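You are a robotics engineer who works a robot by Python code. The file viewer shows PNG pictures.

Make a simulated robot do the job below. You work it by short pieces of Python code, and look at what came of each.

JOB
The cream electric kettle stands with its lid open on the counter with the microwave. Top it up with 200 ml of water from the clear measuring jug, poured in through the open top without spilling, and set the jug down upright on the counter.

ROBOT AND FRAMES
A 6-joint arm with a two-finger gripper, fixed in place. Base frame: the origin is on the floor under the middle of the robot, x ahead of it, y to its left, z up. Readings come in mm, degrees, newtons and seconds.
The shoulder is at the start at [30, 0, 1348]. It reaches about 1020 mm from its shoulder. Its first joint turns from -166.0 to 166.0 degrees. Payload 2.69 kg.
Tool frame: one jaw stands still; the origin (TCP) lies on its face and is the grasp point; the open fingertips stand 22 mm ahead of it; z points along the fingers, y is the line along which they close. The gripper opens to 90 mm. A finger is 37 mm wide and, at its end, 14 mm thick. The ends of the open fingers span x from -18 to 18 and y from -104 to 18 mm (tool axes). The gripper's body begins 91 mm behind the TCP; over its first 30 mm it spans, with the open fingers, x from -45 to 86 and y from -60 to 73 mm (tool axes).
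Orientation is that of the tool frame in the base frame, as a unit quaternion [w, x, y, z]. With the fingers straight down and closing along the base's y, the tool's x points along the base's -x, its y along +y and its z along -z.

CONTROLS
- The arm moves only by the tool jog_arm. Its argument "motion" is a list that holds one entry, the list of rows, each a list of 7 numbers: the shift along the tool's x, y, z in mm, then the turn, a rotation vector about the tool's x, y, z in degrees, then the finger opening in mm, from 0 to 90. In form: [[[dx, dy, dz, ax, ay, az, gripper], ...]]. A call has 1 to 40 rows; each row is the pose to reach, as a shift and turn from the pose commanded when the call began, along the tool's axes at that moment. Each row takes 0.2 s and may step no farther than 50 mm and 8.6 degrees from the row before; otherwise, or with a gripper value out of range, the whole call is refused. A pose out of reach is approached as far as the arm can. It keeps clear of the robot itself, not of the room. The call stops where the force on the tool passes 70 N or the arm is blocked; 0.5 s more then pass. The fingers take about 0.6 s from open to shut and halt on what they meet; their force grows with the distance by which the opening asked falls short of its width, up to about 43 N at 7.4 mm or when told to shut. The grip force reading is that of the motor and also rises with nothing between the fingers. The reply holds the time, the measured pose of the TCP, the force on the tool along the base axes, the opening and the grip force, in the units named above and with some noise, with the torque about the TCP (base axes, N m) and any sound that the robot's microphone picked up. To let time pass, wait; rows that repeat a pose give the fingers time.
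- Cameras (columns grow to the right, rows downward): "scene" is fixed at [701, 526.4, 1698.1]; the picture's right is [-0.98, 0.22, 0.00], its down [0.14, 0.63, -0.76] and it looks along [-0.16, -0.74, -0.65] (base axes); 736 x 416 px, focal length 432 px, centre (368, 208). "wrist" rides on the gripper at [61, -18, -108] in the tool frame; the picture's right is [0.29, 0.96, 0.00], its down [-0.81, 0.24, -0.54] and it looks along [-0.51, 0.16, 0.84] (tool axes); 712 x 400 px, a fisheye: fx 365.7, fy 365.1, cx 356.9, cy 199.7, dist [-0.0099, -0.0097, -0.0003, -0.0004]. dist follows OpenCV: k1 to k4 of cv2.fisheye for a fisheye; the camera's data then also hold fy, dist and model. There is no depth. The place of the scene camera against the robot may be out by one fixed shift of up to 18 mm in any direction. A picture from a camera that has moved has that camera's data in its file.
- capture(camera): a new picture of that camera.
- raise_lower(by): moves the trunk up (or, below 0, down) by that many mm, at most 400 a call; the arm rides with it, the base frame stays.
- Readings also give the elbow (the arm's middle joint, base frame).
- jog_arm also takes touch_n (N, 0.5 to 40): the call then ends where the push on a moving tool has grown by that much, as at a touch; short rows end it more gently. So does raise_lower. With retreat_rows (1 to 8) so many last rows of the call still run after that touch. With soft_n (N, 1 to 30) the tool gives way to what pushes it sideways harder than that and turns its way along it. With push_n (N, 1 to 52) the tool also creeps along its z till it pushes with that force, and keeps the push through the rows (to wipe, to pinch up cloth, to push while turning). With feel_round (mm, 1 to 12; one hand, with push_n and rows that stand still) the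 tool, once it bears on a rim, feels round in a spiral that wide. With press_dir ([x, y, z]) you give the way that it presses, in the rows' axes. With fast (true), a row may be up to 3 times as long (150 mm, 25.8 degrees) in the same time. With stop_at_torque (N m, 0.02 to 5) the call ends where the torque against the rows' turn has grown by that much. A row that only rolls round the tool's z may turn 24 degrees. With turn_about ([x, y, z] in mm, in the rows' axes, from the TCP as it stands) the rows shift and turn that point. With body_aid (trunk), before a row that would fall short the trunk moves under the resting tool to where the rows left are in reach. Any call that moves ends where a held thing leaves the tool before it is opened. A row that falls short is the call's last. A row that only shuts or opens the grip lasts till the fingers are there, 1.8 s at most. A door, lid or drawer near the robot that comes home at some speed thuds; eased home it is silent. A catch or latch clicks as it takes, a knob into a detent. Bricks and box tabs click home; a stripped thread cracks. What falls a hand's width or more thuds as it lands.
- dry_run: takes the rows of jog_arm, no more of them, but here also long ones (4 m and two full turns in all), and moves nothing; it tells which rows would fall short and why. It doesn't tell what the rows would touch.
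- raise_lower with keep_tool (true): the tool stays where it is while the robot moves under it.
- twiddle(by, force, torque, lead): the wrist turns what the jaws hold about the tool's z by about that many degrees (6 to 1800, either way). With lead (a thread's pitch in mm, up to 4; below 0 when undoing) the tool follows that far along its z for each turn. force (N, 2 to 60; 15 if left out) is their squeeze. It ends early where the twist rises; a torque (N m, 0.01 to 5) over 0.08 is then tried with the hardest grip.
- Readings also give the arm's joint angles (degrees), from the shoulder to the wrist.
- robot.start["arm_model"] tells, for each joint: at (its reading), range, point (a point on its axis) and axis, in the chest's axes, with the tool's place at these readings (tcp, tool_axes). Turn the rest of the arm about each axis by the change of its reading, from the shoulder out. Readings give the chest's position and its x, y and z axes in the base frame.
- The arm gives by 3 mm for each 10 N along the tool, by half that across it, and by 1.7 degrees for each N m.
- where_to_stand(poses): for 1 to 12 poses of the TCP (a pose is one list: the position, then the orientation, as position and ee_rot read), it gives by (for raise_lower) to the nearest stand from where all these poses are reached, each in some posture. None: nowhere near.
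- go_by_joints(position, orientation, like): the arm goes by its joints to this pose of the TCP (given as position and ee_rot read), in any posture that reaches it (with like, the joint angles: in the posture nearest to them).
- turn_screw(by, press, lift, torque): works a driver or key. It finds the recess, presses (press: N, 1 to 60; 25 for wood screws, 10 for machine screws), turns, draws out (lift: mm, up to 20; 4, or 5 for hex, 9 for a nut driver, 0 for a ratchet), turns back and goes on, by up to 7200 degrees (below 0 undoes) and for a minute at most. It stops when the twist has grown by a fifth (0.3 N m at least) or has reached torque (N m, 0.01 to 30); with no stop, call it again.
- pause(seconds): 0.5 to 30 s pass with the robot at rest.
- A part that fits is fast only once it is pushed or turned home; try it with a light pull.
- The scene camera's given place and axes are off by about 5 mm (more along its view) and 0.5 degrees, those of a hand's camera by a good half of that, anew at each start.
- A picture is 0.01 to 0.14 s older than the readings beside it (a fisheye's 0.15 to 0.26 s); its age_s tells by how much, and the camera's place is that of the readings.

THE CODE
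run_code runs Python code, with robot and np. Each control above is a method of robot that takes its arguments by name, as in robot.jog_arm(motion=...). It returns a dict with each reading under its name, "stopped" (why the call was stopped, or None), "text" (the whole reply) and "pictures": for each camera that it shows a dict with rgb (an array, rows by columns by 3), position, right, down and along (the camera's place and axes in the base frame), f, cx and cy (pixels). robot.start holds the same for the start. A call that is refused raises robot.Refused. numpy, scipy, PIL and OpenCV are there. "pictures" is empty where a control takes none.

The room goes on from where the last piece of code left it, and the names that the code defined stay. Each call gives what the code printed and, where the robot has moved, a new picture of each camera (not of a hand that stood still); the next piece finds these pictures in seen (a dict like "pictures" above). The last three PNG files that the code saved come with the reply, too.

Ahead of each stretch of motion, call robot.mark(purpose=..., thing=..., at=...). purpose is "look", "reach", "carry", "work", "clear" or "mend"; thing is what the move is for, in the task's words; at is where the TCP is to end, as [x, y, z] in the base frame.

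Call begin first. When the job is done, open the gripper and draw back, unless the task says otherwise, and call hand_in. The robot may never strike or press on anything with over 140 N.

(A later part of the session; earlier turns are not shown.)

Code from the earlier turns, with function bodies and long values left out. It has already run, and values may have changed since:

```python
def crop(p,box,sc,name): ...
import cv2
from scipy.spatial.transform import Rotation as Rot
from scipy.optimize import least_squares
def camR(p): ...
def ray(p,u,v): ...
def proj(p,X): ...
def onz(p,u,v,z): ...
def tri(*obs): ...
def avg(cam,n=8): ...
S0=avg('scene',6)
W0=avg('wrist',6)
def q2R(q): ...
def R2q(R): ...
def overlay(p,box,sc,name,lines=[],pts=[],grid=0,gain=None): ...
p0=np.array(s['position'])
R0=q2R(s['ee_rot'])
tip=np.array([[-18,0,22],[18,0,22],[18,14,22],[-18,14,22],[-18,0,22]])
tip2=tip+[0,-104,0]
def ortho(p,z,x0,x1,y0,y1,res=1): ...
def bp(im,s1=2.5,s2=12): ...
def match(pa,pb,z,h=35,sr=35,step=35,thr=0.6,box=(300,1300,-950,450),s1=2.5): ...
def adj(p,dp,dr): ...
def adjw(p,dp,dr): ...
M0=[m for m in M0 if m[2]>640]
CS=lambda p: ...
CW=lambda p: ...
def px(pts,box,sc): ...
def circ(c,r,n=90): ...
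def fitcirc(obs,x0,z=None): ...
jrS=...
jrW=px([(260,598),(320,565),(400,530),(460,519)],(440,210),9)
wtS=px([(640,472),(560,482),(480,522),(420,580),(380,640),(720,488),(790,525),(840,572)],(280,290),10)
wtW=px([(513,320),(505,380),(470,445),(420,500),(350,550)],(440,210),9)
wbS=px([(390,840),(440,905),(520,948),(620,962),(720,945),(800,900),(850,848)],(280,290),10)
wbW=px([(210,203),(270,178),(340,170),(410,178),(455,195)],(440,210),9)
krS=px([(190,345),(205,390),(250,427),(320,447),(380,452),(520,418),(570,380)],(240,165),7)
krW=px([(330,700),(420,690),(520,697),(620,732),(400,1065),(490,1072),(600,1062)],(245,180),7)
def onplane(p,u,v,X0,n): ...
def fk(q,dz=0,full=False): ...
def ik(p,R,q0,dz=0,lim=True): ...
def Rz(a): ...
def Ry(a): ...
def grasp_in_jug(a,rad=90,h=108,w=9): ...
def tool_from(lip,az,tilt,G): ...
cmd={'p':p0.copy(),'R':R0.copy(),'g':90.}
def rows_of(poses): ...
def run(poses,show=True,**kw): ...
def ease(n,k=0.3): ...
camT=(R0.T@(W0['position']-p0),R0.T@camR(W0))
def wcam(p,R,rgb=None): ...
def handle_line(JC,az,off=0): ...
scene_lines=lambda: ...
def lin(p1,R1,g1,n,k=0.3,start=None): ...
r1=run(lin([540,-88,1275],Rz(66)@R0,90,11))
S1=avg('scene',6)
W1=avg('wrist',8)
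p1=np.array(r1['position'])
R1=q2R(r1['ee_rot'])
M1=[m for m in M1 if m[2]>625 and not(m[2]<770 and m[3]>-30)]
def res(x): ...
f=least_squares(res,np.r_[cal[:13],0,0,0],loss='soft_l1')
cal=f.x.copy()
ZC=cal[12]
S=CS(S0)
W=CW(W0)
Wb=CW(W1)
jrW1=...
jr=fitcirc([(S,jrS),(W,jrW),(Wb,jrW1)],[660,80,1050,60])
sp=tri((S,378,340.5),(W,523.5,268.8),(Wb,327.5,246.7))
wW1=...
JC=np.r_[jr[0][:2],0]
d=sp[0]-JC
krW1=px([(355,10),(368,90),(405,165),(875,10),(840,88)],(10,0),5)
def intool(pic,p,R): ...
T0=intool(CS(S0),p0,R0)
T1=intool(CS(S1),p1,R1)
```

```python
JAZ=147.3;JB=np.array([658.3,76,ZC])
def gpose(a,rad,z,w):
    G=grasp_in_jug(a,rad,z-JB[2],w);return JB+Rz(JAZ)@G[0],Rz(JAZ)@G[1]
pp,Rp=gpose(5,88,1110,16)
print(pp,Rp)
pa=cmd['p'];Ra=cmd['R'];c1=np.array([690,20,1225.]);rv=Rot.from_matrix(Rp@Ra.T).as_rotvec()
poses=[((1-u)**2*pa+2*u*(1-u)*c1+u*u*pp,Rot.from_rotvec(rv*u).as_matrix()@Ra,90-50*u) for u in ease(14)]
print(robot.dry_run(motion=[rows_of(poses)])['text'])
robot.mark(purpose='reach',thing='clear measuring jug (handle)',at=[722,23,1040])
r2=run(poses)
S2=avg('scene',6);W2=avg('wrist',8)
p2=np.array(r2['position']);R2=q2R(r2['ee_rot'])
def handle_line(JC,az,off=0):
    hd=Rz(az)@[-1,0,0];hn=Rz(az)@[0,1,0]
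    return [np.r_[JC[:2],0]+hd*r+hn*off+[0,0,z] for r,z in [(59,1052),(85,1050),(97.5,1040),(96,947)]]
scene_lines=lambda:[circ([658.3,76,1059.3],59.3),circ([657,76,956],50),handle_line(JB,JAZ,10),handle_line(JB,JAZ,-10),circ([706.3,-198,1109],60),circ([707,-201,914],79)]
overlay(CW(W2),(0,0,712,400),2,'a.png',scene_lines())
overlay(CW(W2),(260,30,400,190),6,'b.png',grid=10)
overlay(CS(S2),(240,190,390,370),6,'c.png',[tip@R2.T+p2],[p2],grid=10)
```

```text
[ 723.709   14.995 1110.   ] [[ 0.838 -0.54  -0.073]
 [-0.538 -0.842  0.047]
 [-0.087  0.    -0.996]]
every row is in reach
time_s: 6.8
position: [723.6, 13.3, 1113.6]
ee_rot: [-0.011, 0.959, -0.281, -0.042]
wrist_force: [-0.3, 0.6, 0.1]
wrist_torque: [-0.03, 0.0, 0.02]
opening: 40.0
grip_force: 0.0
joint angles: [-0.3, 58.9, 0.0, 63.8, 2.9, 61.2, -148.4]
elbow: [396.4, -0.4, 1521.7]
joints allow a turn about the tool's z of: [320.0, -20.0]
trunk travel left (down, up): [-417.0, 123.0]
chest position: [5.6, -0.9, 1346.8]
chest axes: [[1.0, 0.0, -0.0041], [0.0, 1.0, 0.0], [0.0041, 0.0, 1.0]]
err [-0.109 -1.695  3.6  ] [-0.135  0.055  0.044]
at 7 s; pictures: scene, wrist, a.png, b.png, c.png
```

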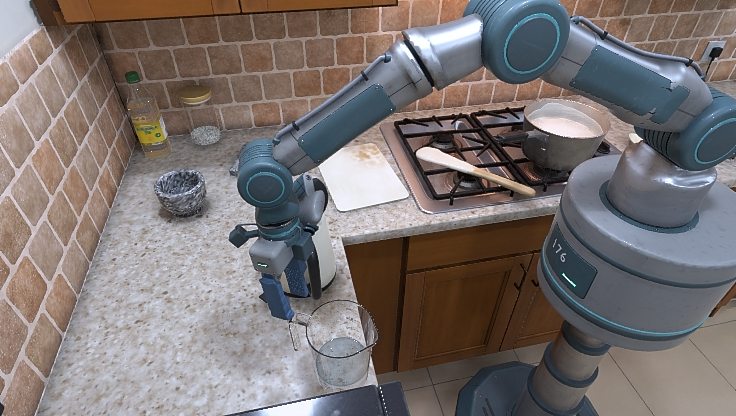

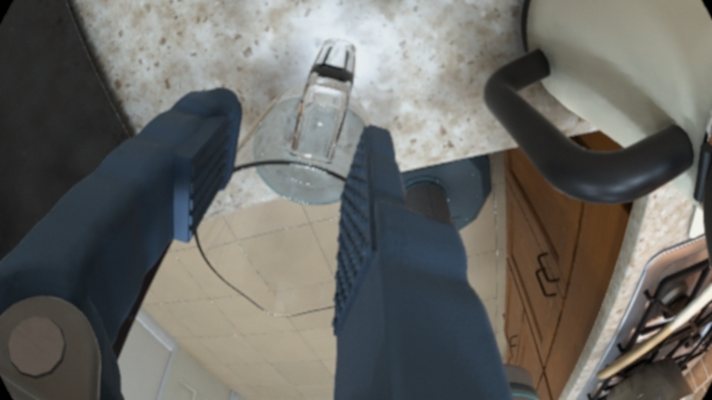

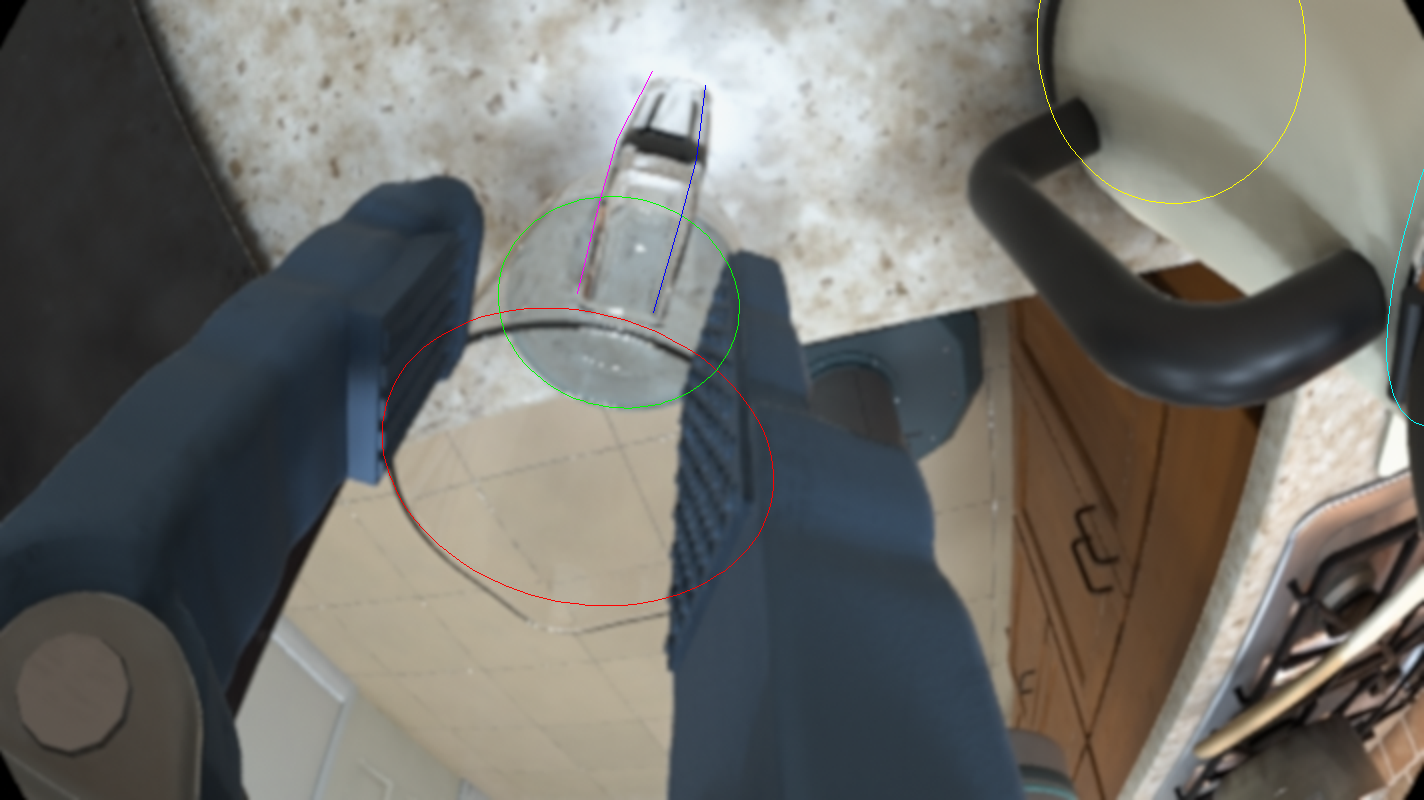

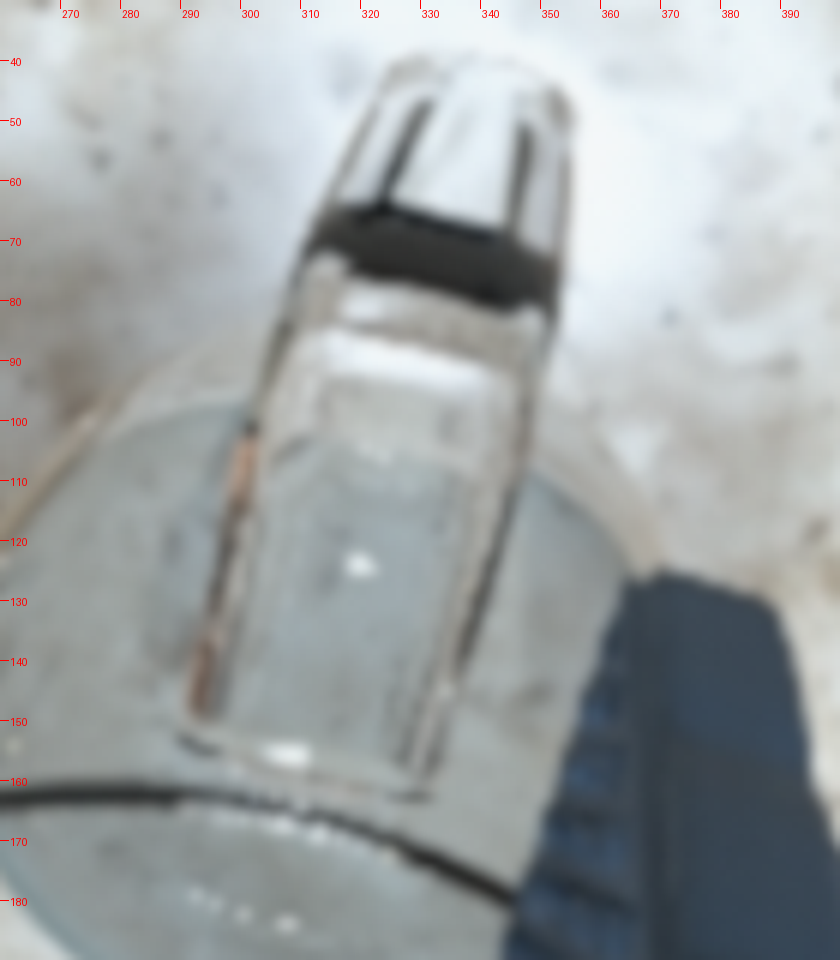

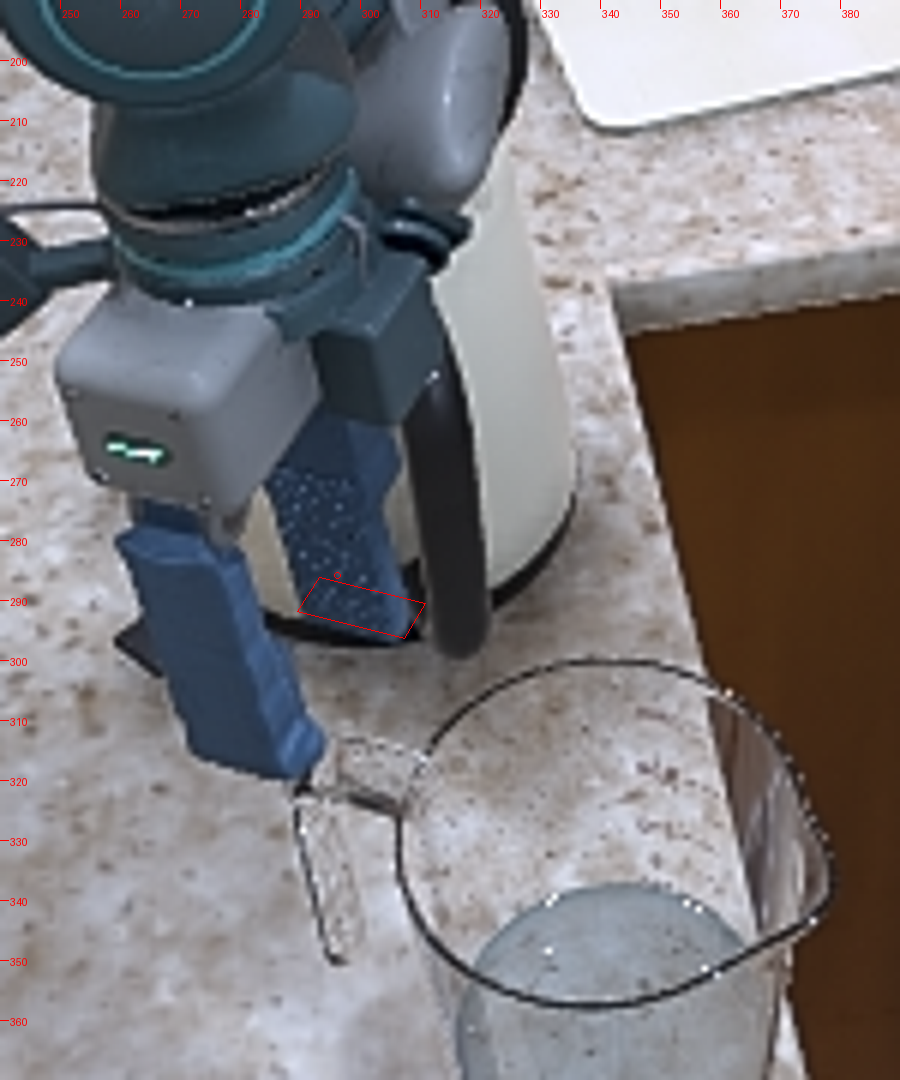

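```python
M2=match(CS(S0),CW(W2),ZC,h=18,sr=10,step=14,thr=0.75,s1=2.)
M2=[m for m in M2 if m[2]>622];print(len(M2))
M12=match(CW(W1),CW(W2),ZC,h=16,sr=10,step=14,thr=0.8,s1=2.)
M12=[m for m in M12 if m[2]>622];print(len(M12))
for m in M2: print('s2',np.array(m[2:]))
for m in M12[::3]: print('12',np.array(m[2:]))
def dark_pts(pic,cam,c,r,angs,w=5,thr=25):
    g=cv2.GaussianBlur(pic['rgb'].astype(np.float32).mean(2),(0,0),0.6);out=[]
    for a in np.radians(angs):
        rr=np.linspace(r-w,r+w,61);uv=proj(cam,np.c_[c[0]+rr*np.cos(a),c[1]+rr*np.sin(a),np.full(61,c[2])])
        v=cv2.remap(g,(uv[:,0]-.5).astype(np.float32)[None],(uv[:,1]-.5).astype(np.float32)[None],cv2.INTER_CUBIC)[0];i=v.argmin()
        if 5<i<55 and min(v[:i].max(),v[i:].max())-v[i]>thr: out.append(uv[i])
    return np.array(out)
angs=np.arange(200,456,8)
c=[658.3,76,1059.3]
RP=[dark_pts(S0,CS(S0),c,59.3,angs,4,50),dark_pts(W1,CW(W1),c,59.3,angs,5,40),dark_pts(W2,CW(W2),[656.5,76.5,1059.3],57,angs,8,40)]
print([len(a) for a in RP])
overlay(CW(W2),(170,70,400,330),4,'a.png',pts=[onz(CW(W2),*uv,1059) for uv in RP[2]]+[p2+R2@[18,0,22],p2+R2@[-18,0,22],p2+R2@[18,0,0]],grid=10)
```

```text
3
28
s2 [670.    -40.     -3.009  -3.787   0.975]
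s2 [670.    -54.     -2.177  -3.576   0.862]
s2 [656.    -54.     -3.649  -3.483   0.754]
12 [854.    284.     -4.567  -7.205   0.899]
12 [826.    284.     -3.498   2.192   0.94 ]
12 [812.    228.     -2.695  -0.212   0.877]
12 [770.    284.     -2.498  -8.859   0.935]
12 [770.    186.     -0.65   -0.569   0.93 ]
12 [756.    298.      0.98   -0.321   0.818]
12 [756.    172.      1.044  -0.625   0.814]
12 [728.    312.     -1.063   6.898   0.834]
12 [686.    -10.     -3.941  -2.547   0.872]
12 [658.    -52.     -4.038  -2.68    0.843]
[19, 20, 14]
at 7 s; pictures: a.png
```

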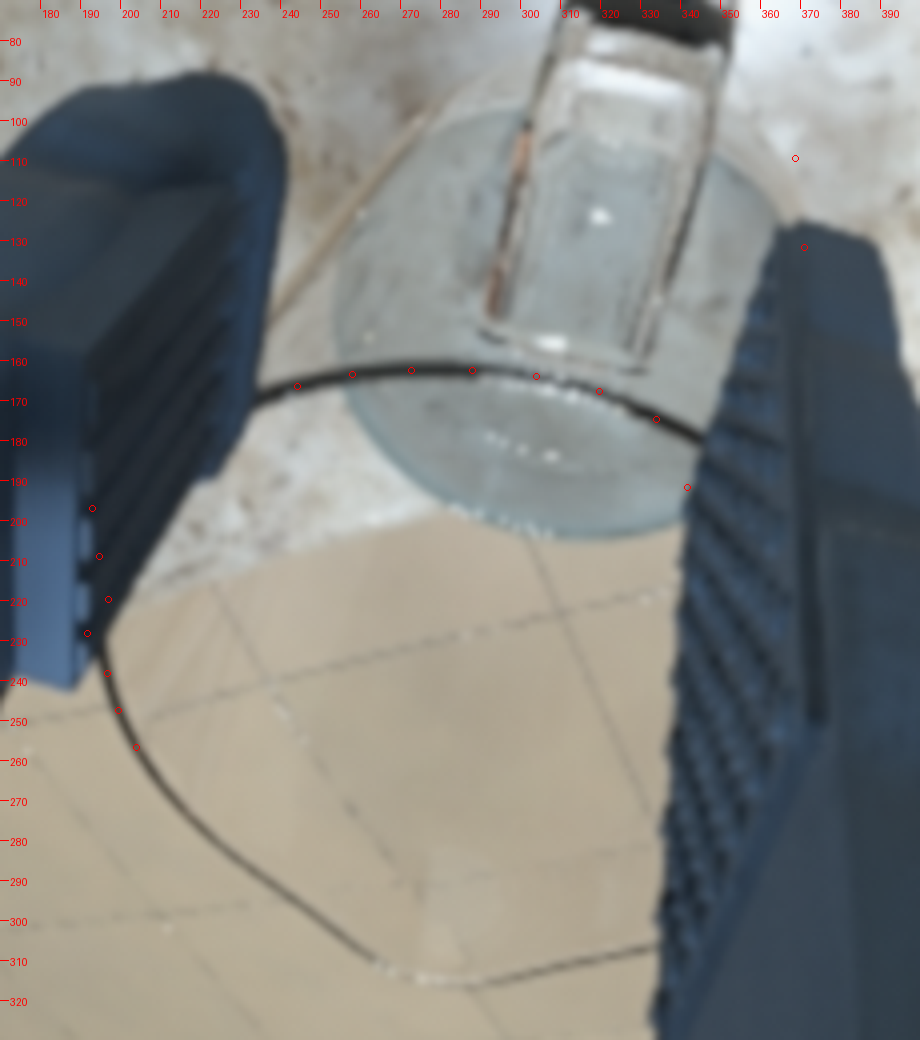

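```python
def match2(pa,pb,z,pts,h=18,sr=9,s1=2,thr=0.7):
    box=(560,1000,-320,320);A=bp(ortho(pa,z,*box),s1,8);B=bp(ortho(pb,z,*box),s1,8);out=[]
    for x,y in pts:
        r=box[1]-x;c=box[3]-y
        m=cv2.matchTemplate(B[r-h-sr:r+h+sr+1,c-h-sr:c+h+sr+1],A[r-h:r+h+1,c-h:c+h+1],cv2.TM_CCOEFF_NORMED)
        i,j=np.unravel_index(m.argmax(),m.shape)
        if m.max()<thr or i in(0,2*sr) or j in (0,2*sr): continue
        di=0.5*(m[i-1,j]-m[i+1,j])/(m[i-1,j]-2*m[i,j]+m[i+1,j]);dj=0.5*(m[i,j-1]-m[i,j+1])/(m[i,j-1]-2*m[i,j]+m[i,j+1])
        dx=-(i+di-sr);dy=-(j+dj-sr);out.append((proj(pa,[x,y,z])[0],proj(pb,[x+dx,y+dy,z])[0],x,y,dx,dy,m.max()))
    return out
pA=[(635,-45),(670,-45),(665,-15),(690,-20),(745,95),(775,95),(790,80)]
pB=pA+[(730,150),(770,140),(770,186),(756,172),(800,200),(810,150),(760,220)]
M2=match2(CS(S0),CW(W2),ZC,pA);M12=match2(CW(W1),CW(W2),ZC,pB)
for m in M2+M12: print(np.array(m[2:]))
RP[2]=np.array([uv for uv in RP[2] if (uv[1]<180) or uv[1]>235])
def cams(x): return adj(S0,x[0:3],x[3:6]),adjw(W0,x[6:9],x[9:12]),adj(adjw(W1,x[6:9],x[9:12]),x[13:16],x[16:19]),adj(adjw(W2,x[6:9],x[9:12]),x[19:22],x[22:25])
def res(x):
    S,Wa,Wb,Wc=cams(x);z=x[12];r=[]
    for A,B,M in ((S,Wa,M0),(S,Wb,M1),(S,Wc,M2),(Wb,Wc,M12)):
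        for m in M: r+=list((proj(B,onz(A,*m[0],z))[0]-m[1])/0.6)
    for A,P in zip((S,Wb,Wc),RP): r+=[(np.linalg.norm(onz(A,*uv,x[27])[:2]-x[25:27])-x[28])/0.5 for uv in P]
    r+=list((proj(S,R0@[0,5,22]+p0)[0]-[451,98.5])/1.)
    r+=list((proj(S,R1@[-16,0,22]+p1)[0]-[384.7,180.5])/1.)
    r+=list((proj(S,R2@[0,0,22]+p2)[0]-[298,294.2])/.7)
    r+=list((proj(Wc,R2@[15.5,0,22]+p2)[0]-[364.5,126])/4)
    r+=list(x[0:3]/10)+list(x[3:6]/0.35)+list(x[6:9]/2)+list(x[9:12]/0.25)+list(x[13:16]/0.5)+list(x[16:19]/0.07)+list(x[19:22]/0.5)+list(x[22:25]/0.07)
    return np.array(r)
f=least_squares(res,np.r_[cal[:13],np.zeros(12),658,76,1059,59],loss='soft_l1');print(f.x,np.sqrt(np.diag(np.linalg.inv(f.jac.T@f.jac))),f.fun.std(),f.fun[-42:-24],sep='\n')
cal=f.x.copy();ZC=cal[12];S,W,Wb,Wc=cams(cal)
sp=tri((S,378,340.5),(W,523.5,268.8),(Wb,327.5,246.7),(Wc,277,316));print(sp)
JB=np.array([cal[25],cal[26],ZC]);d=sp[0]-JB;print('spout az',np.degrees(np.arctan2(d[1],d[0])),np.hypot(*d[:2]),d[2])
inj=lambda X:Rz(JAZ).T@(X-[JB[0],JB[1],0])
for nm,pt,z in [('root L',(183,725),1050),('root R',(437,785),1050),('mid L',(250,420),1047),('mid R',(528,470),1047),('corner L',(308,240),1038),('corner R',(562,300),1038),('end L',(385,70),950),('end R',(575,120),950),('outer',(435,222),1038),('outer end',(480,55),948)]:
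    print(nm,inj(onz(Wc,*px(pt,(260,30),6),z)))
print('root near',inj(tri((S,307.5,323),(Wc,290,152))[0]),'root far',inj(tri((S,310.5,315.5),(Wb,223.5,196),(Wc,332,162.5))[0]))
Tw=intool(Wc,p2,R2)
for uv,xx in [((229,117),16),((192,162),16),((220,190),-16),((192,238),-16),((364,128),16),((367,250),17),((341,200),-16),((334,330),-16),((236,97),14)]:
    print(uv,onplane(Tw,*uv,np.array([xx,0,0]),np.array([1.,0,0])))
print('mov tip',tri((intool(S,p2,R2),272,315.5),(Tw,190,92)))
```

```text
[635.    -45.     -6.317  -2.867   0.79 ]
[670.    -45.     -2.97   -4.057   0.964]
[665.    -15.     -3.804  -3.316   0.831]
[690.    -20.     -1.196  -2.939   0.87 ]
[635.    -45.     -4.256  -2.605   0.983]
[670.    -45.     -3.634  -3.385   0.936]
[665.    -15.     -4.137  -2.576   0.975]
[690.    -20.     -3.8    -2.188   0.921]
[770.    186.     -0.824  -0.336   0.917]
[756.    172.      0.553  -0.066   0.786]
[760.    220.     -2.639   1.151   0.782]
[   8.195   -6.834    2.565   -0.538    0.404   -0.042    2.444   -1.443    7.846    0.053   -0.045    0.153  914.22    -0.438   -0.081    0.225   -0.076
   -0.003   -0.026    0.162    0.133   -2.19     0.002   -0.001    0.012  656.844   73.051 1058.893   58.866]
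[2.227 2.178 2.404 0.073 0.094 0.17  0.987 1.198 1.637 0.066 0.124 0.148 2.028 0.649 0.466 0.543 0.068 0.056 0.054 0.503 0.496 1.074 0.067 0.065 0.067 0.66
 0.723 1.677 0.257]
0.7127421718078276
[-0.716  0.75   0.549 -0.302 -0.78  -0.373 -0.12  -0.711 -0.195  0.259 -0.088 -0.307  0.411  0.304 -0.387  1.772  0.447 -0.618]
(array([ 596.5,  110.9, 1057.2]), [np.float64(1.8), np.float64(2.4), np.float64(1.2), np.float64(2.1)])
spout az 147.90302434734915 71.23152898334278 142.98003926177228
root L [ -58.999  -11.804 1050.   ]
root R [ -59.389   10.019 1050.   ]
mid L [ -85.907  -12.319 1047.   ]
mid R [ -87.769    9.783 1047.   ]
corner L [ -98.65   -11.887 1038.   ]
corner R [ -99.248    8.952 1038.   ]
end L [-93.074 -13.369 950.   ]
end R [-93.195   9.742 950.   ]
outer [-102.81    -2.511 1038.   ]
outer end [-97.402  -3.149 948.   ]
root near [ -59.895  -10.466 1054.3  ] root far [ -59.943    9.23  1052.2  ]
(229, 117) [ 16.    -41.682  -3.108]
(192, 162) [ 16.    -41.232 -31.771]
(220, 190) [-16.    -44.269   6.513]
(192, 238) [-16.    -44.452 -20.986]
(364, 128) [16.    -1.123 15.501]
(367, 250) [ 17.     -2.136 -48.255]
(341, 200) [-16.     -0.458  19.509]
(334, 330) [-16.     -0.276 -41.851]
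(236, 97) [ 14.    -46.489  20.033]
mov tip (array([ 15.5, -59.9,  10.4]), [np.float64(0.5), np.float64(0.5)])
at 7 s; pictures: none, as the robot has not moved
```

```python
JAZ=148.0
t0=robot.pause(seconds=2);print(t0['text'])
pg,Rg=gpose(5,88,1023,10.9)
off=cmd['p']-p2;off[2]=-2
pgc=pg+off
poses=lin(pgc+Rg[:,1]*3,Rg,40,6)
poses+=[(pgc+Rg[:,1]*1,Rg,34),(pgc,Rg,27),(pgc,Rg,20),(pgc,Rg,0),(pgc,Rg,0)]
robot.mark(purpose='reach',thing='clear measuring jug (handle)',at=[float(v) for v in pg])
r3=run(poses);print(pg)
S3=avg('scene',6);W3=avg('wrist',8)
p3=np.array(r3['position']);R3=q2R(r3['ee_rot'])
scene_lines=lambda:[circ([656.8,73,1058.9],58.9),circ([656.8,73,956],50),handle_line(JB,JAZ,10.7),handle_line(JB,JAZ,-10.7)]
overlay(CW(W3),(0,0,712,400),2,'a.png',scene_lines())
overlay(CS(S3),(240,220,390,400),6,'c.png',[tip@R3.T+p3,circ([656.8,73,1058.9],58.9)],[p3],grid=10)
```

```text
time_s: 8.8
position: [722.5, 15.1, 1113.9]
ee_rot: [-0.01, 0.959, -0.28, -0.043]
wrist_force: [-0.4, -0.2, 0.3]
mean force: [0.02, -0.11, -0.01]
wrist_torque: [0.0, -0.03, -0.01]
opening: 40.0
grip_force: 0.1
joint angles: [-0.3, 59.1, 0.0, 63.6, 2.9, 61.4, -148.4]
elbow: [396.5, 4.6, 1522.9]
trunk travel left (down, up): [-417.0, 123.0]
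chest position: [5.8, -0.8, 1346.8]
chest axes: [[1.0, 0.0, -0.0042], [0.0, 1.0, 0.0], [0.0042, 0.0, 1.0]]
time_s: 10.8
position: [740.0, 11.8, 1068.4]
ee_rot: [-0.019, 0.96, -0.276, -0.031]
wrist_force: [2.5, -0.2, 3.4]
wrist_torque: [-0.02, 0.03, 0.0]
opening: 40.0
grip_force: 0.1
joint angles: [0.1, 64.8, 0.0, 58.9, 3.5, 58.9, -150.0]
elbow: [416.7, 0.4, 1487.8]
joints allow a turn about the tool's z of: [320.0, -20.0]
trunk travel left (down, up): [-418.0, 122.0]
chest position: [5.7, -1.0, 1346.6]
chest axes: [[1.0, 0.0003, -0.0042], [-0.0003, 1.0, 0.0001], [0.0042, -0.0001, 1.0]]
stops so far: 1, the hardest at 75 N
stopped in row 7: the force on the tool passed its limit at 75 N (the readings are from after the stop); the commanded pose is now the measured one
err [14.195 -7.069 47.4  ] [ 0.421 -1.421 -0.128]
[ 725.696   17.174 1023.   ]
at 11 s; hardest force stop 75 N; pictures: scene, wrist, a.png, c.png
```

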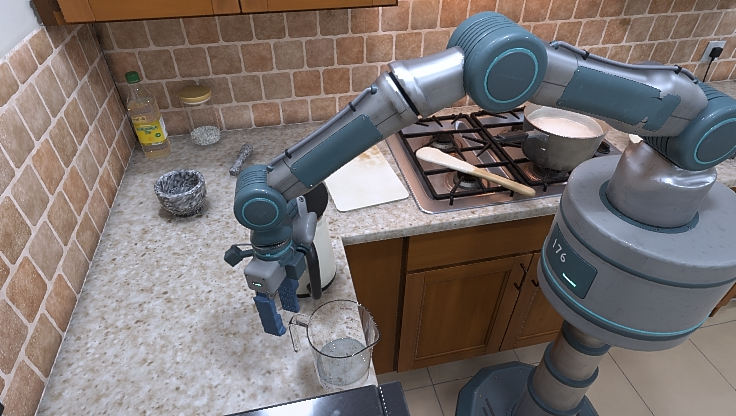

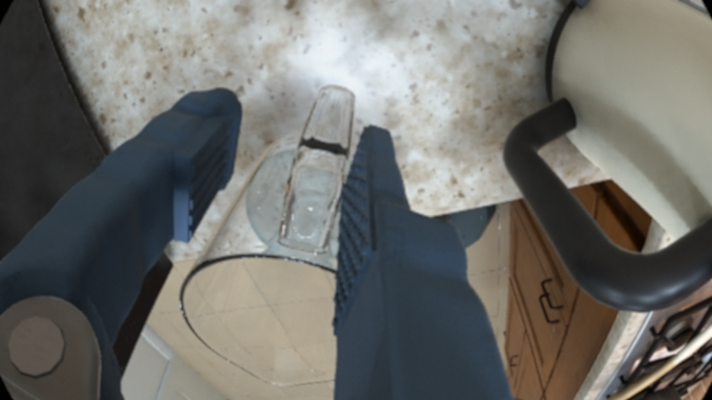

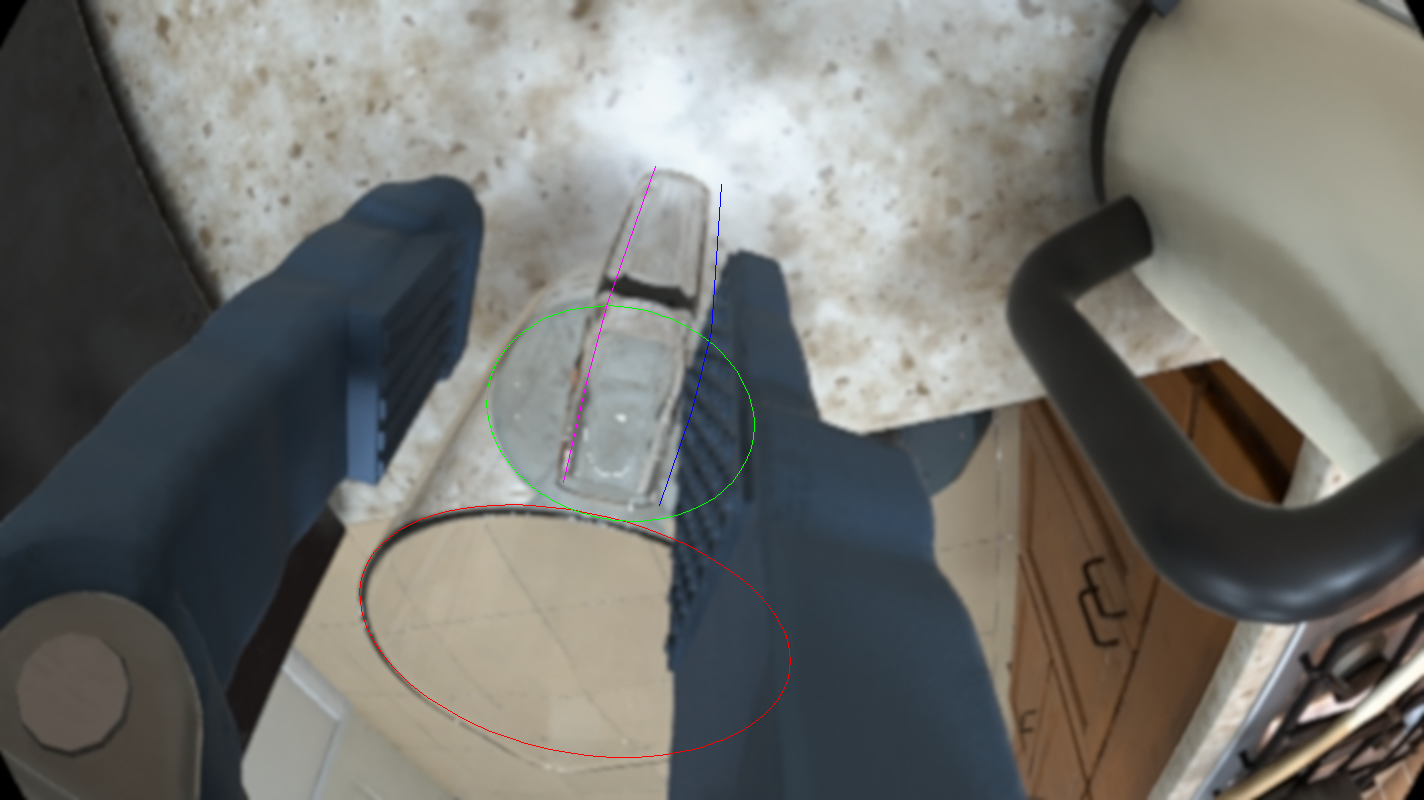

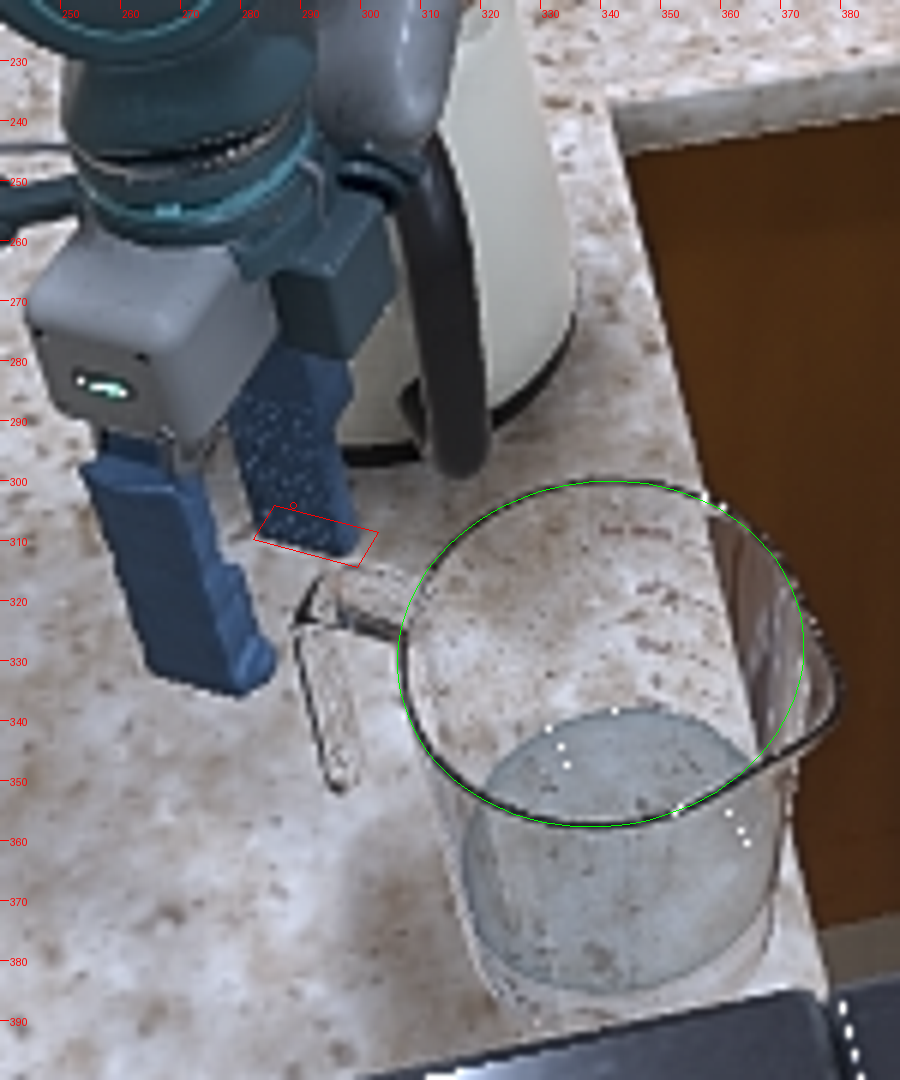

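```python
Tw3=intool(CW(W3),p3,R3)
overlay(W3,(260,70,420,280),5,'a.png',grid=10)
a=np.concatenate([S0['rgb'][170:400,250:390],S3['rgb'][170:400,250:390]],1);crop(a,(0,0,280,230),5,'b.png')
c=[656.5,74,1059]
RP3=[dark_pts(S3,CS(S3),c,58.9,angs,4,50),np.array([uv for uv in dark_pts(W3,CW(W3),c,58.9,angs,5,40) if uv[0]<330])]
print([len(a) for a in RP3],fitcirc([(CS(S3),RP3[0]),(CW(W3),RP3[1])],[656,74,1059,59]),fitcirc([(CS(S3),RP3[0])],[656,74,1059,59],1058.9),fitcirc([(CS(S0),RP[0])],[656,74,1059,59],1058.9))
def pose_from_cam(Wp):
    R=camR(Wp)@camT[1].T;return Wp['position']-R@camT[0],R
print(camT[0],[pose_from_cam(w)[0] for w in (W1,W2,W3)],p1,p2,p3)
print([robot.capture(camera='wrist')['pictures']['wrist']['position'] for _ in range(4)])
```

```text
[17, 16] (array([ 655.562,   73.432, 1059.185,   58.788]), np.float64(0.34)) (array([ 655.664,   73.234, 1058.9  ,   58.859]), np.float64(0.28)) (array([ 657.139,   72.995, 1058.9  ,   58.801]), np.float64(0.32))
[  60.433  -16.479 -109.5  ] [array([ 541.798,  -86.971, 1273.891]), array([ 723.888,   16.21 , 1112.426]), array([ 742.349,   12.745, 1067.343])] [ 538.7  -87.  1276. ] [ 723.6   13.3 1113.6] [ 740.    11.8 1068.4]
[array([ 807.9,  -10.9, 1172.5]), array([ 807.9,  -10.9, 1172.5]), array([ 807.9,  -10.9, 1172.5]), array([ 807.9,  -10.9, 1172.5])]
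at 11 s; pictures: a.png, b.png
```

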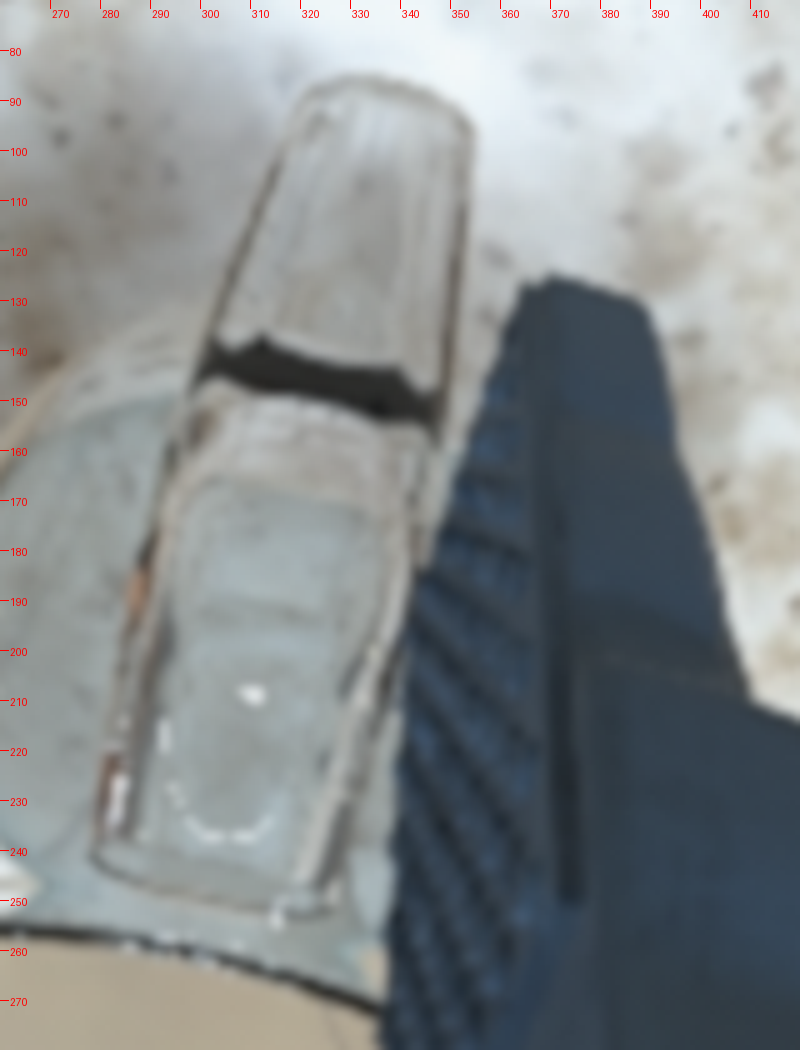

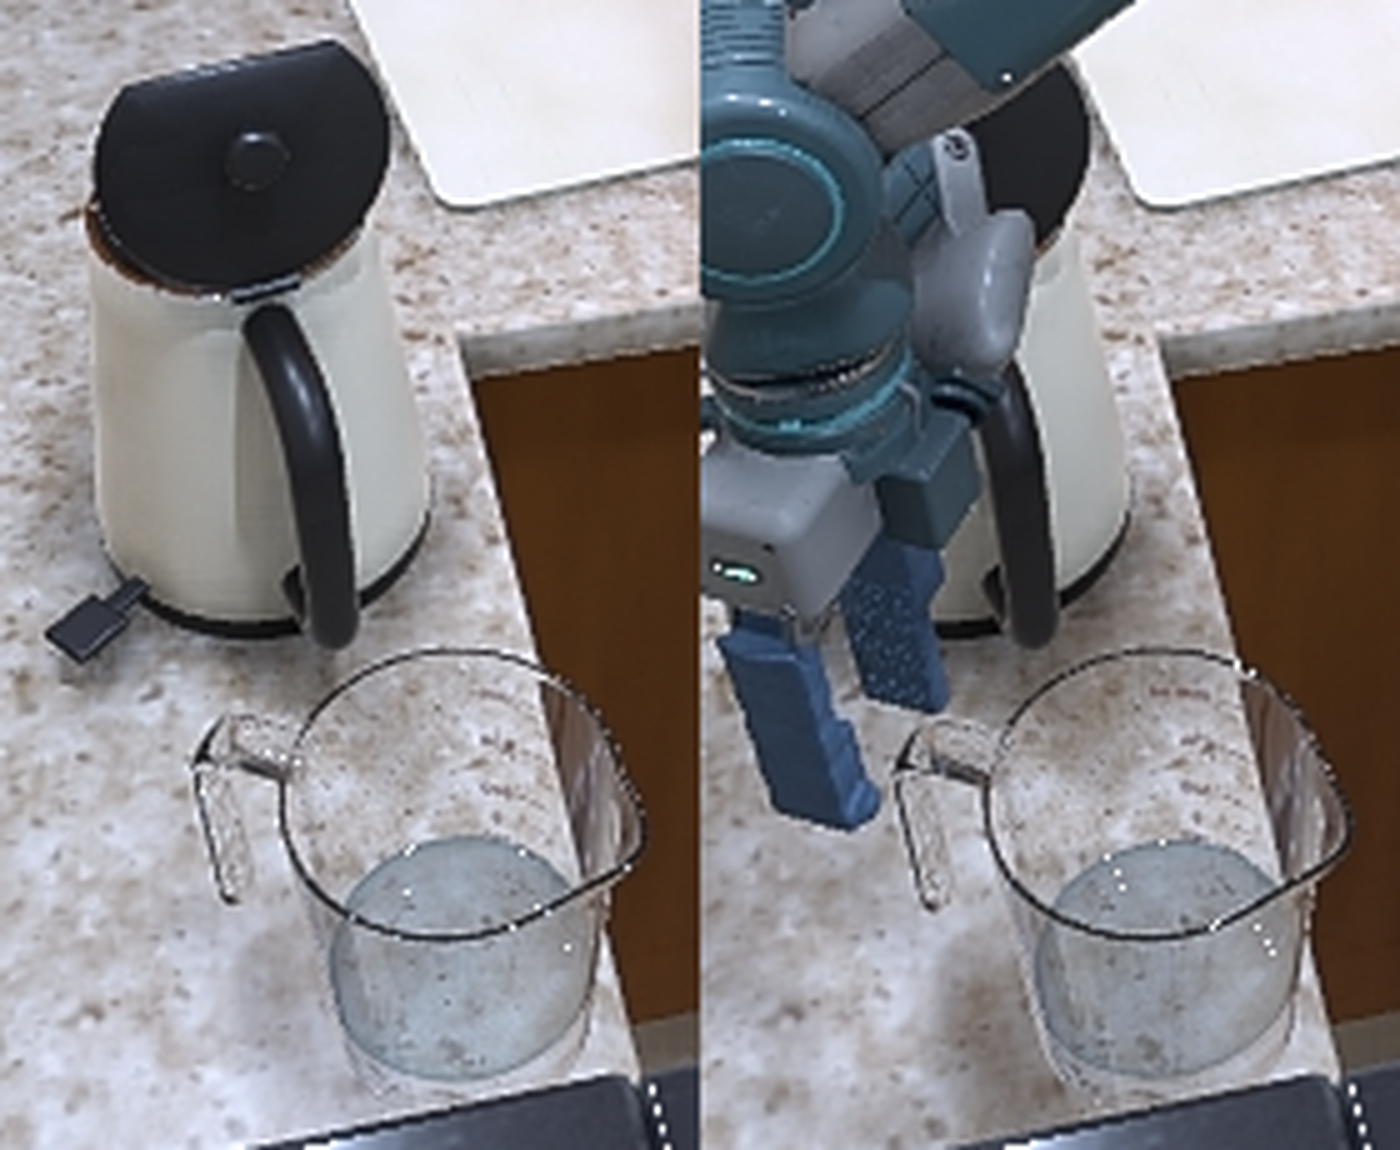

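```python
print([R.T@(w['position']-p) for w,p,R in ((W0,p0,R0),(W1,p1,R1),(W2,p2,R2),(W2,np.array(t0['position']),R2),(W3,p3,R3))])
camT=(np.array([61,-18,-108.]),camT[1])
print([pose_from_cam(w)[0] for w in (W0,W1,W2,W3)])
pc,Rc=pose_from_cam(W3);print(Rot.from_matrix(Rc@R3.T).as_rotvec(degrees=True))
JB=np.array([655.6,73.4,ZC]);Wd=CW(W3)
for nm,pt,z in [('root L',(92,855),1053),('root R',(335,910),1053),('mid L',(160,500),1047),('mid R',(418,540),1047),('corner L',(200,365),1038),('corner R',(445,410),1038),('end L',(300,100),952),('end R',(475,140),952)]:
    X=onz(Wd,*px(pt,(260,70),5),z);print(nm,inj(X),Rc.T@(X-pc))
Tw3=intool(Wd,pc,Rc)
for uv,xx in [((364,128),16),((367,250),17),((341,200),-16),((334,330),-16),((229,117),16),((220,190),-16)]:
    print(uv,onplane(Tw3,*uv,np.array([xx,0,0]),np.array([1.,0,0])))
```

```text
[array([  60.433,  -16.479, -109.5  ]), array([  59.518,  -19.065, -107.221]), array([  59.118,  -19.038, -108.281]), array([  61.034,  -18.117, -108.144]), array([  62.134,  -18.89 , -108.374])]
[array([ 371.564, -234.778, 1342.   ]), array([ 540.637,  -85.835, 1275.39 ]), array([ 722.701,   15.171, 1113.974]), array([ 741.141,   11.678, 1068.854])]
[-0.085  0.152  0.087]
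root L [ -60.741  -12.498 1053.   ] [-43.249 -19.218  19.321]
root R [ -61.398    8.882 1053.   ] [-42.607   2.158  18.917]
mid L [ -93.613  -13.55  1047.   ] [-10.032 -20.189  22.971]
mid R [ -96.076    6.452 1047.   ] [-7.587 -0.191 22.461]
corner L [-101.031  -13.452 1038.   ] [ -1.989 -19.945  31.415]
corner R [-102.815    6.201 1038.   ] [-0.222 -0.296 30.959]
end L [-93.341 -14.422 952.   ] [ -3.508 -19.473 117.749]
end R [-94.378   7.598 952.   ] [ -2.487   2.544 117.306]
(364, 128) [16.     0.671 17.766]
(367, 250) [ 17.     -0.303 -48.195]
(341, 200) [-16.      1.163  19.982]
(334, 330) [-16.      1.401 -42.591]
(229, 117) [ 16.    -41.338  -1.665]
(220, 190) [-16.    -43.523   6.605]
at 11 s; pictures: none, as the robot has not moved
```

```python
JAZ=150.1
cmd.update(p=pc.copy(),R=Rc.copy(),g=40.)
pg,Rg=gpose(5,88,1023,10.3)
robot.mark(purpose='mend',thing='clear measuring jug (handle)',at=[float(v) for v in pg+Rg[:,1]*8])
a=(pc+Rc[:,1]*7+[0,0,2],Rc,40.)
poses=[a]+lin(pg+Rg[:,1]*8,Rg,40,6,start=a)
r4=run(poses,touch_n=5)
S4=avg('scene',4);W4=avg('wrist',6)
pc,Rc=pose_from_cam(W4);print(pc,pg+Rg[:,1]*8)
scene_lines=lambda:[circ([*JB[:2],1059],58.8),circ([*JB[:2],956],50),handle_line(JB,JAZ,10.3),handle_line(JB,JAZ,-10.3)]
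overlay(CW(W4),(0,0,712,400),2,'a.png',scene_lines())
```

```text
time_s: 13.6
position: [720.6, 14.5, 1023.5]
ee_rot: [-0.012, 0.965, -0.259, -0.041]
wrist_force: [0.3, -0.8, 0.1]
wrist_torque: [0.01, 0.0, -0.02]
opening: 40.0
grip_force: 0.1
joint angles: [-0.4, 66.8, 0.0, 62.6, 3.1, 54.6, -151.6]
elbow: [418.7, -0.1, 1471.5]
joints allow a turn about the tool's z of: [320.0, -20.0]
trunk travel left (down, up): [-418.0, 122.0]
chest position: [5.9, -0.9, 1346.8]
chest axes: [[1.0, 0.0, -0.0043], [0.0, 1.0, 0.0], [0.0043, 0.0, 1.0]]
stops so far: 1, the hardest at 75 N
err [-2.165  0.831  0.5  ] [ 0.043 -0.146 -0.152]
[ 721.66    15.239 1023.079] [ 722.765   13.669 1023.   ]
at 14 s; pictures: scene, wrist, a.png
```

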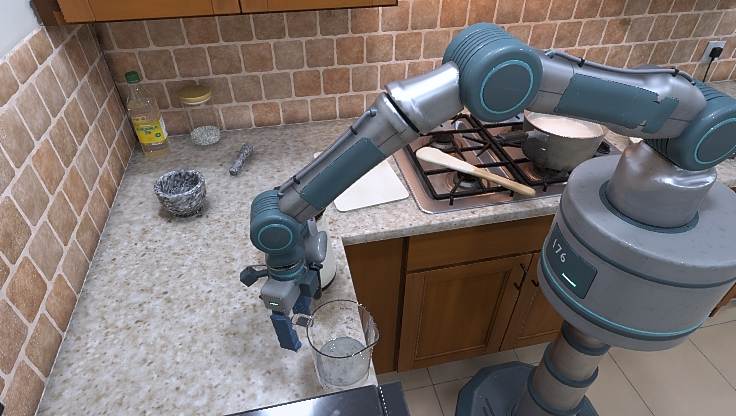

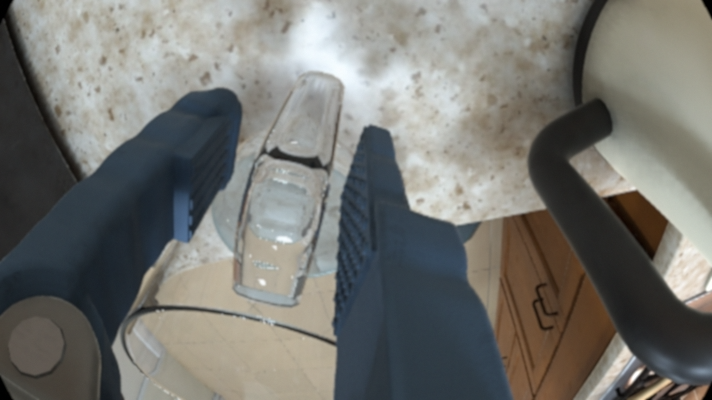

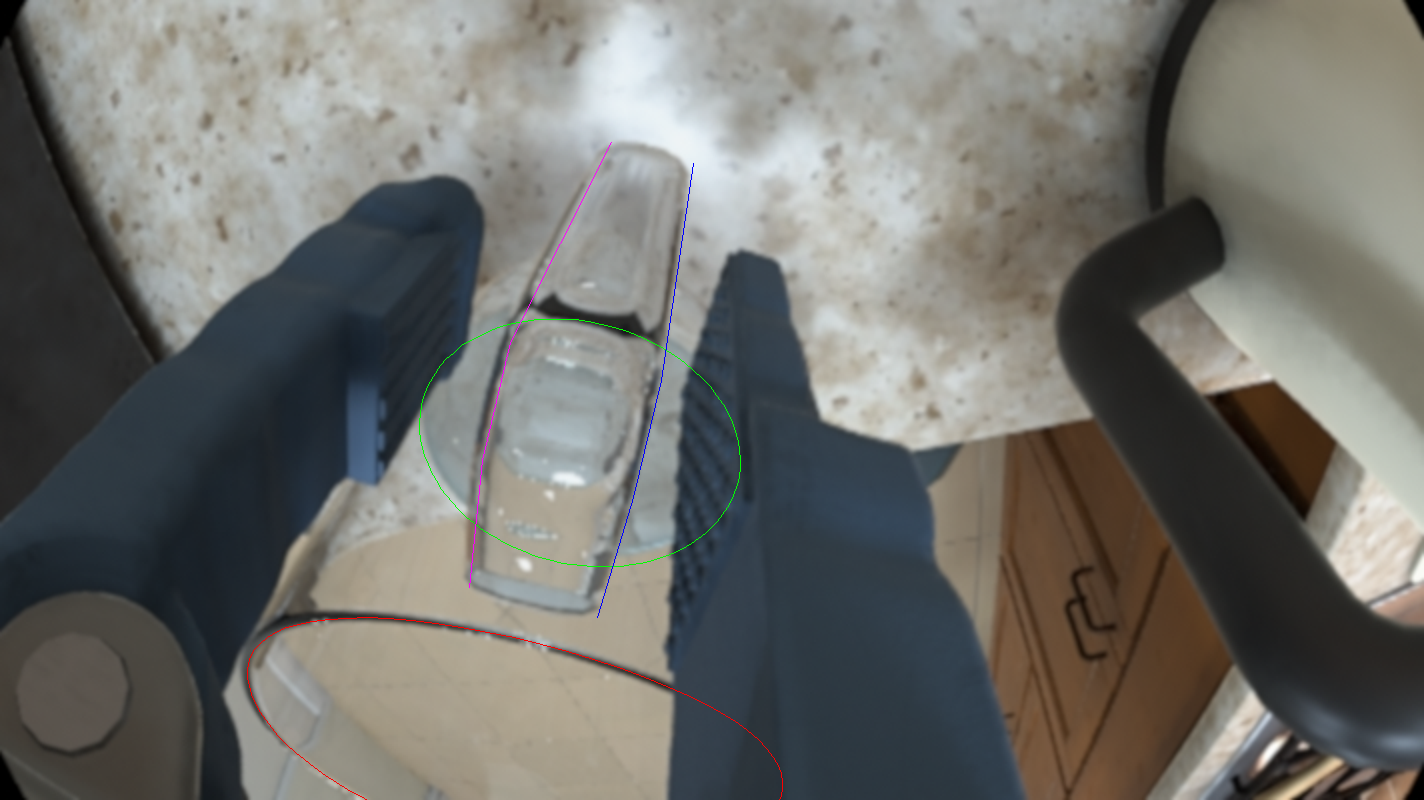

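```python
robot.mark(purpose='reach',thing='clear measuring jug (handle)',at=[float(v) for v in pg])
b=cmd['p'].copy();y=Rg[:,1];x=Rg[:,0]
poses=[(b-y*3+x*.5,Rg,35),(b-y*6.5+x,Rg,29),(b-y*8+x*1.5,Rg,24),(b-y*8+x*1.5,Rg,17),(b-y*8+x*1.5,Rg,0)]
r5=run(poses)
S5=avg('scene',4);W5=avg('wrist',6)
pc,Rc=pose_from_cam(W5);print(pc,pg)
overlay(CW(W5),(0,0,712,400),2,'a.png',scene_lines())
overlay(CS(S5),(240,220,390,400),6,'c.png',scene_lines())
```

```text
time_s: 15.4
position: [727.9, 20.1, 1023.4]
ee_rot: [-0.01, 0.966, -0.255, -0.043]
wrist_force: [-0.7, 0.1, 3.0]
mean force: [-0.25, -0.88, 1.45]
wrist_torque: [0.24, 0.01, 0.03]
opening: 21.3
grip_force: 42.6
joint angles: [-0.8, 68.2, 0.0, 59.6, 2.9, 56.5, -151.3]
elbow: [419.8, 4.8, 1462.7]
joints allow a turn about the tool's z of: [320.0, -20.0]
trunk travel left (down, up): [-418.0, 122.0]
chest position: [5.8, -0.9, 1346.8]
chest axes: [[1.0, 0.0, -0.0042], [0.0, 1.0, 0.0], [0.0042, 0.0, 1.0]]
stops so far: 1, the hardest at 75 N
err [-0.148  0.241  0.531] [-0.101  0.125  0.332]
[ 727.154   21.089 1023.071] [ 726.752   20.604 1023.   ]
at 15 s; pictures: scene, wrist, a.png, c.png
```

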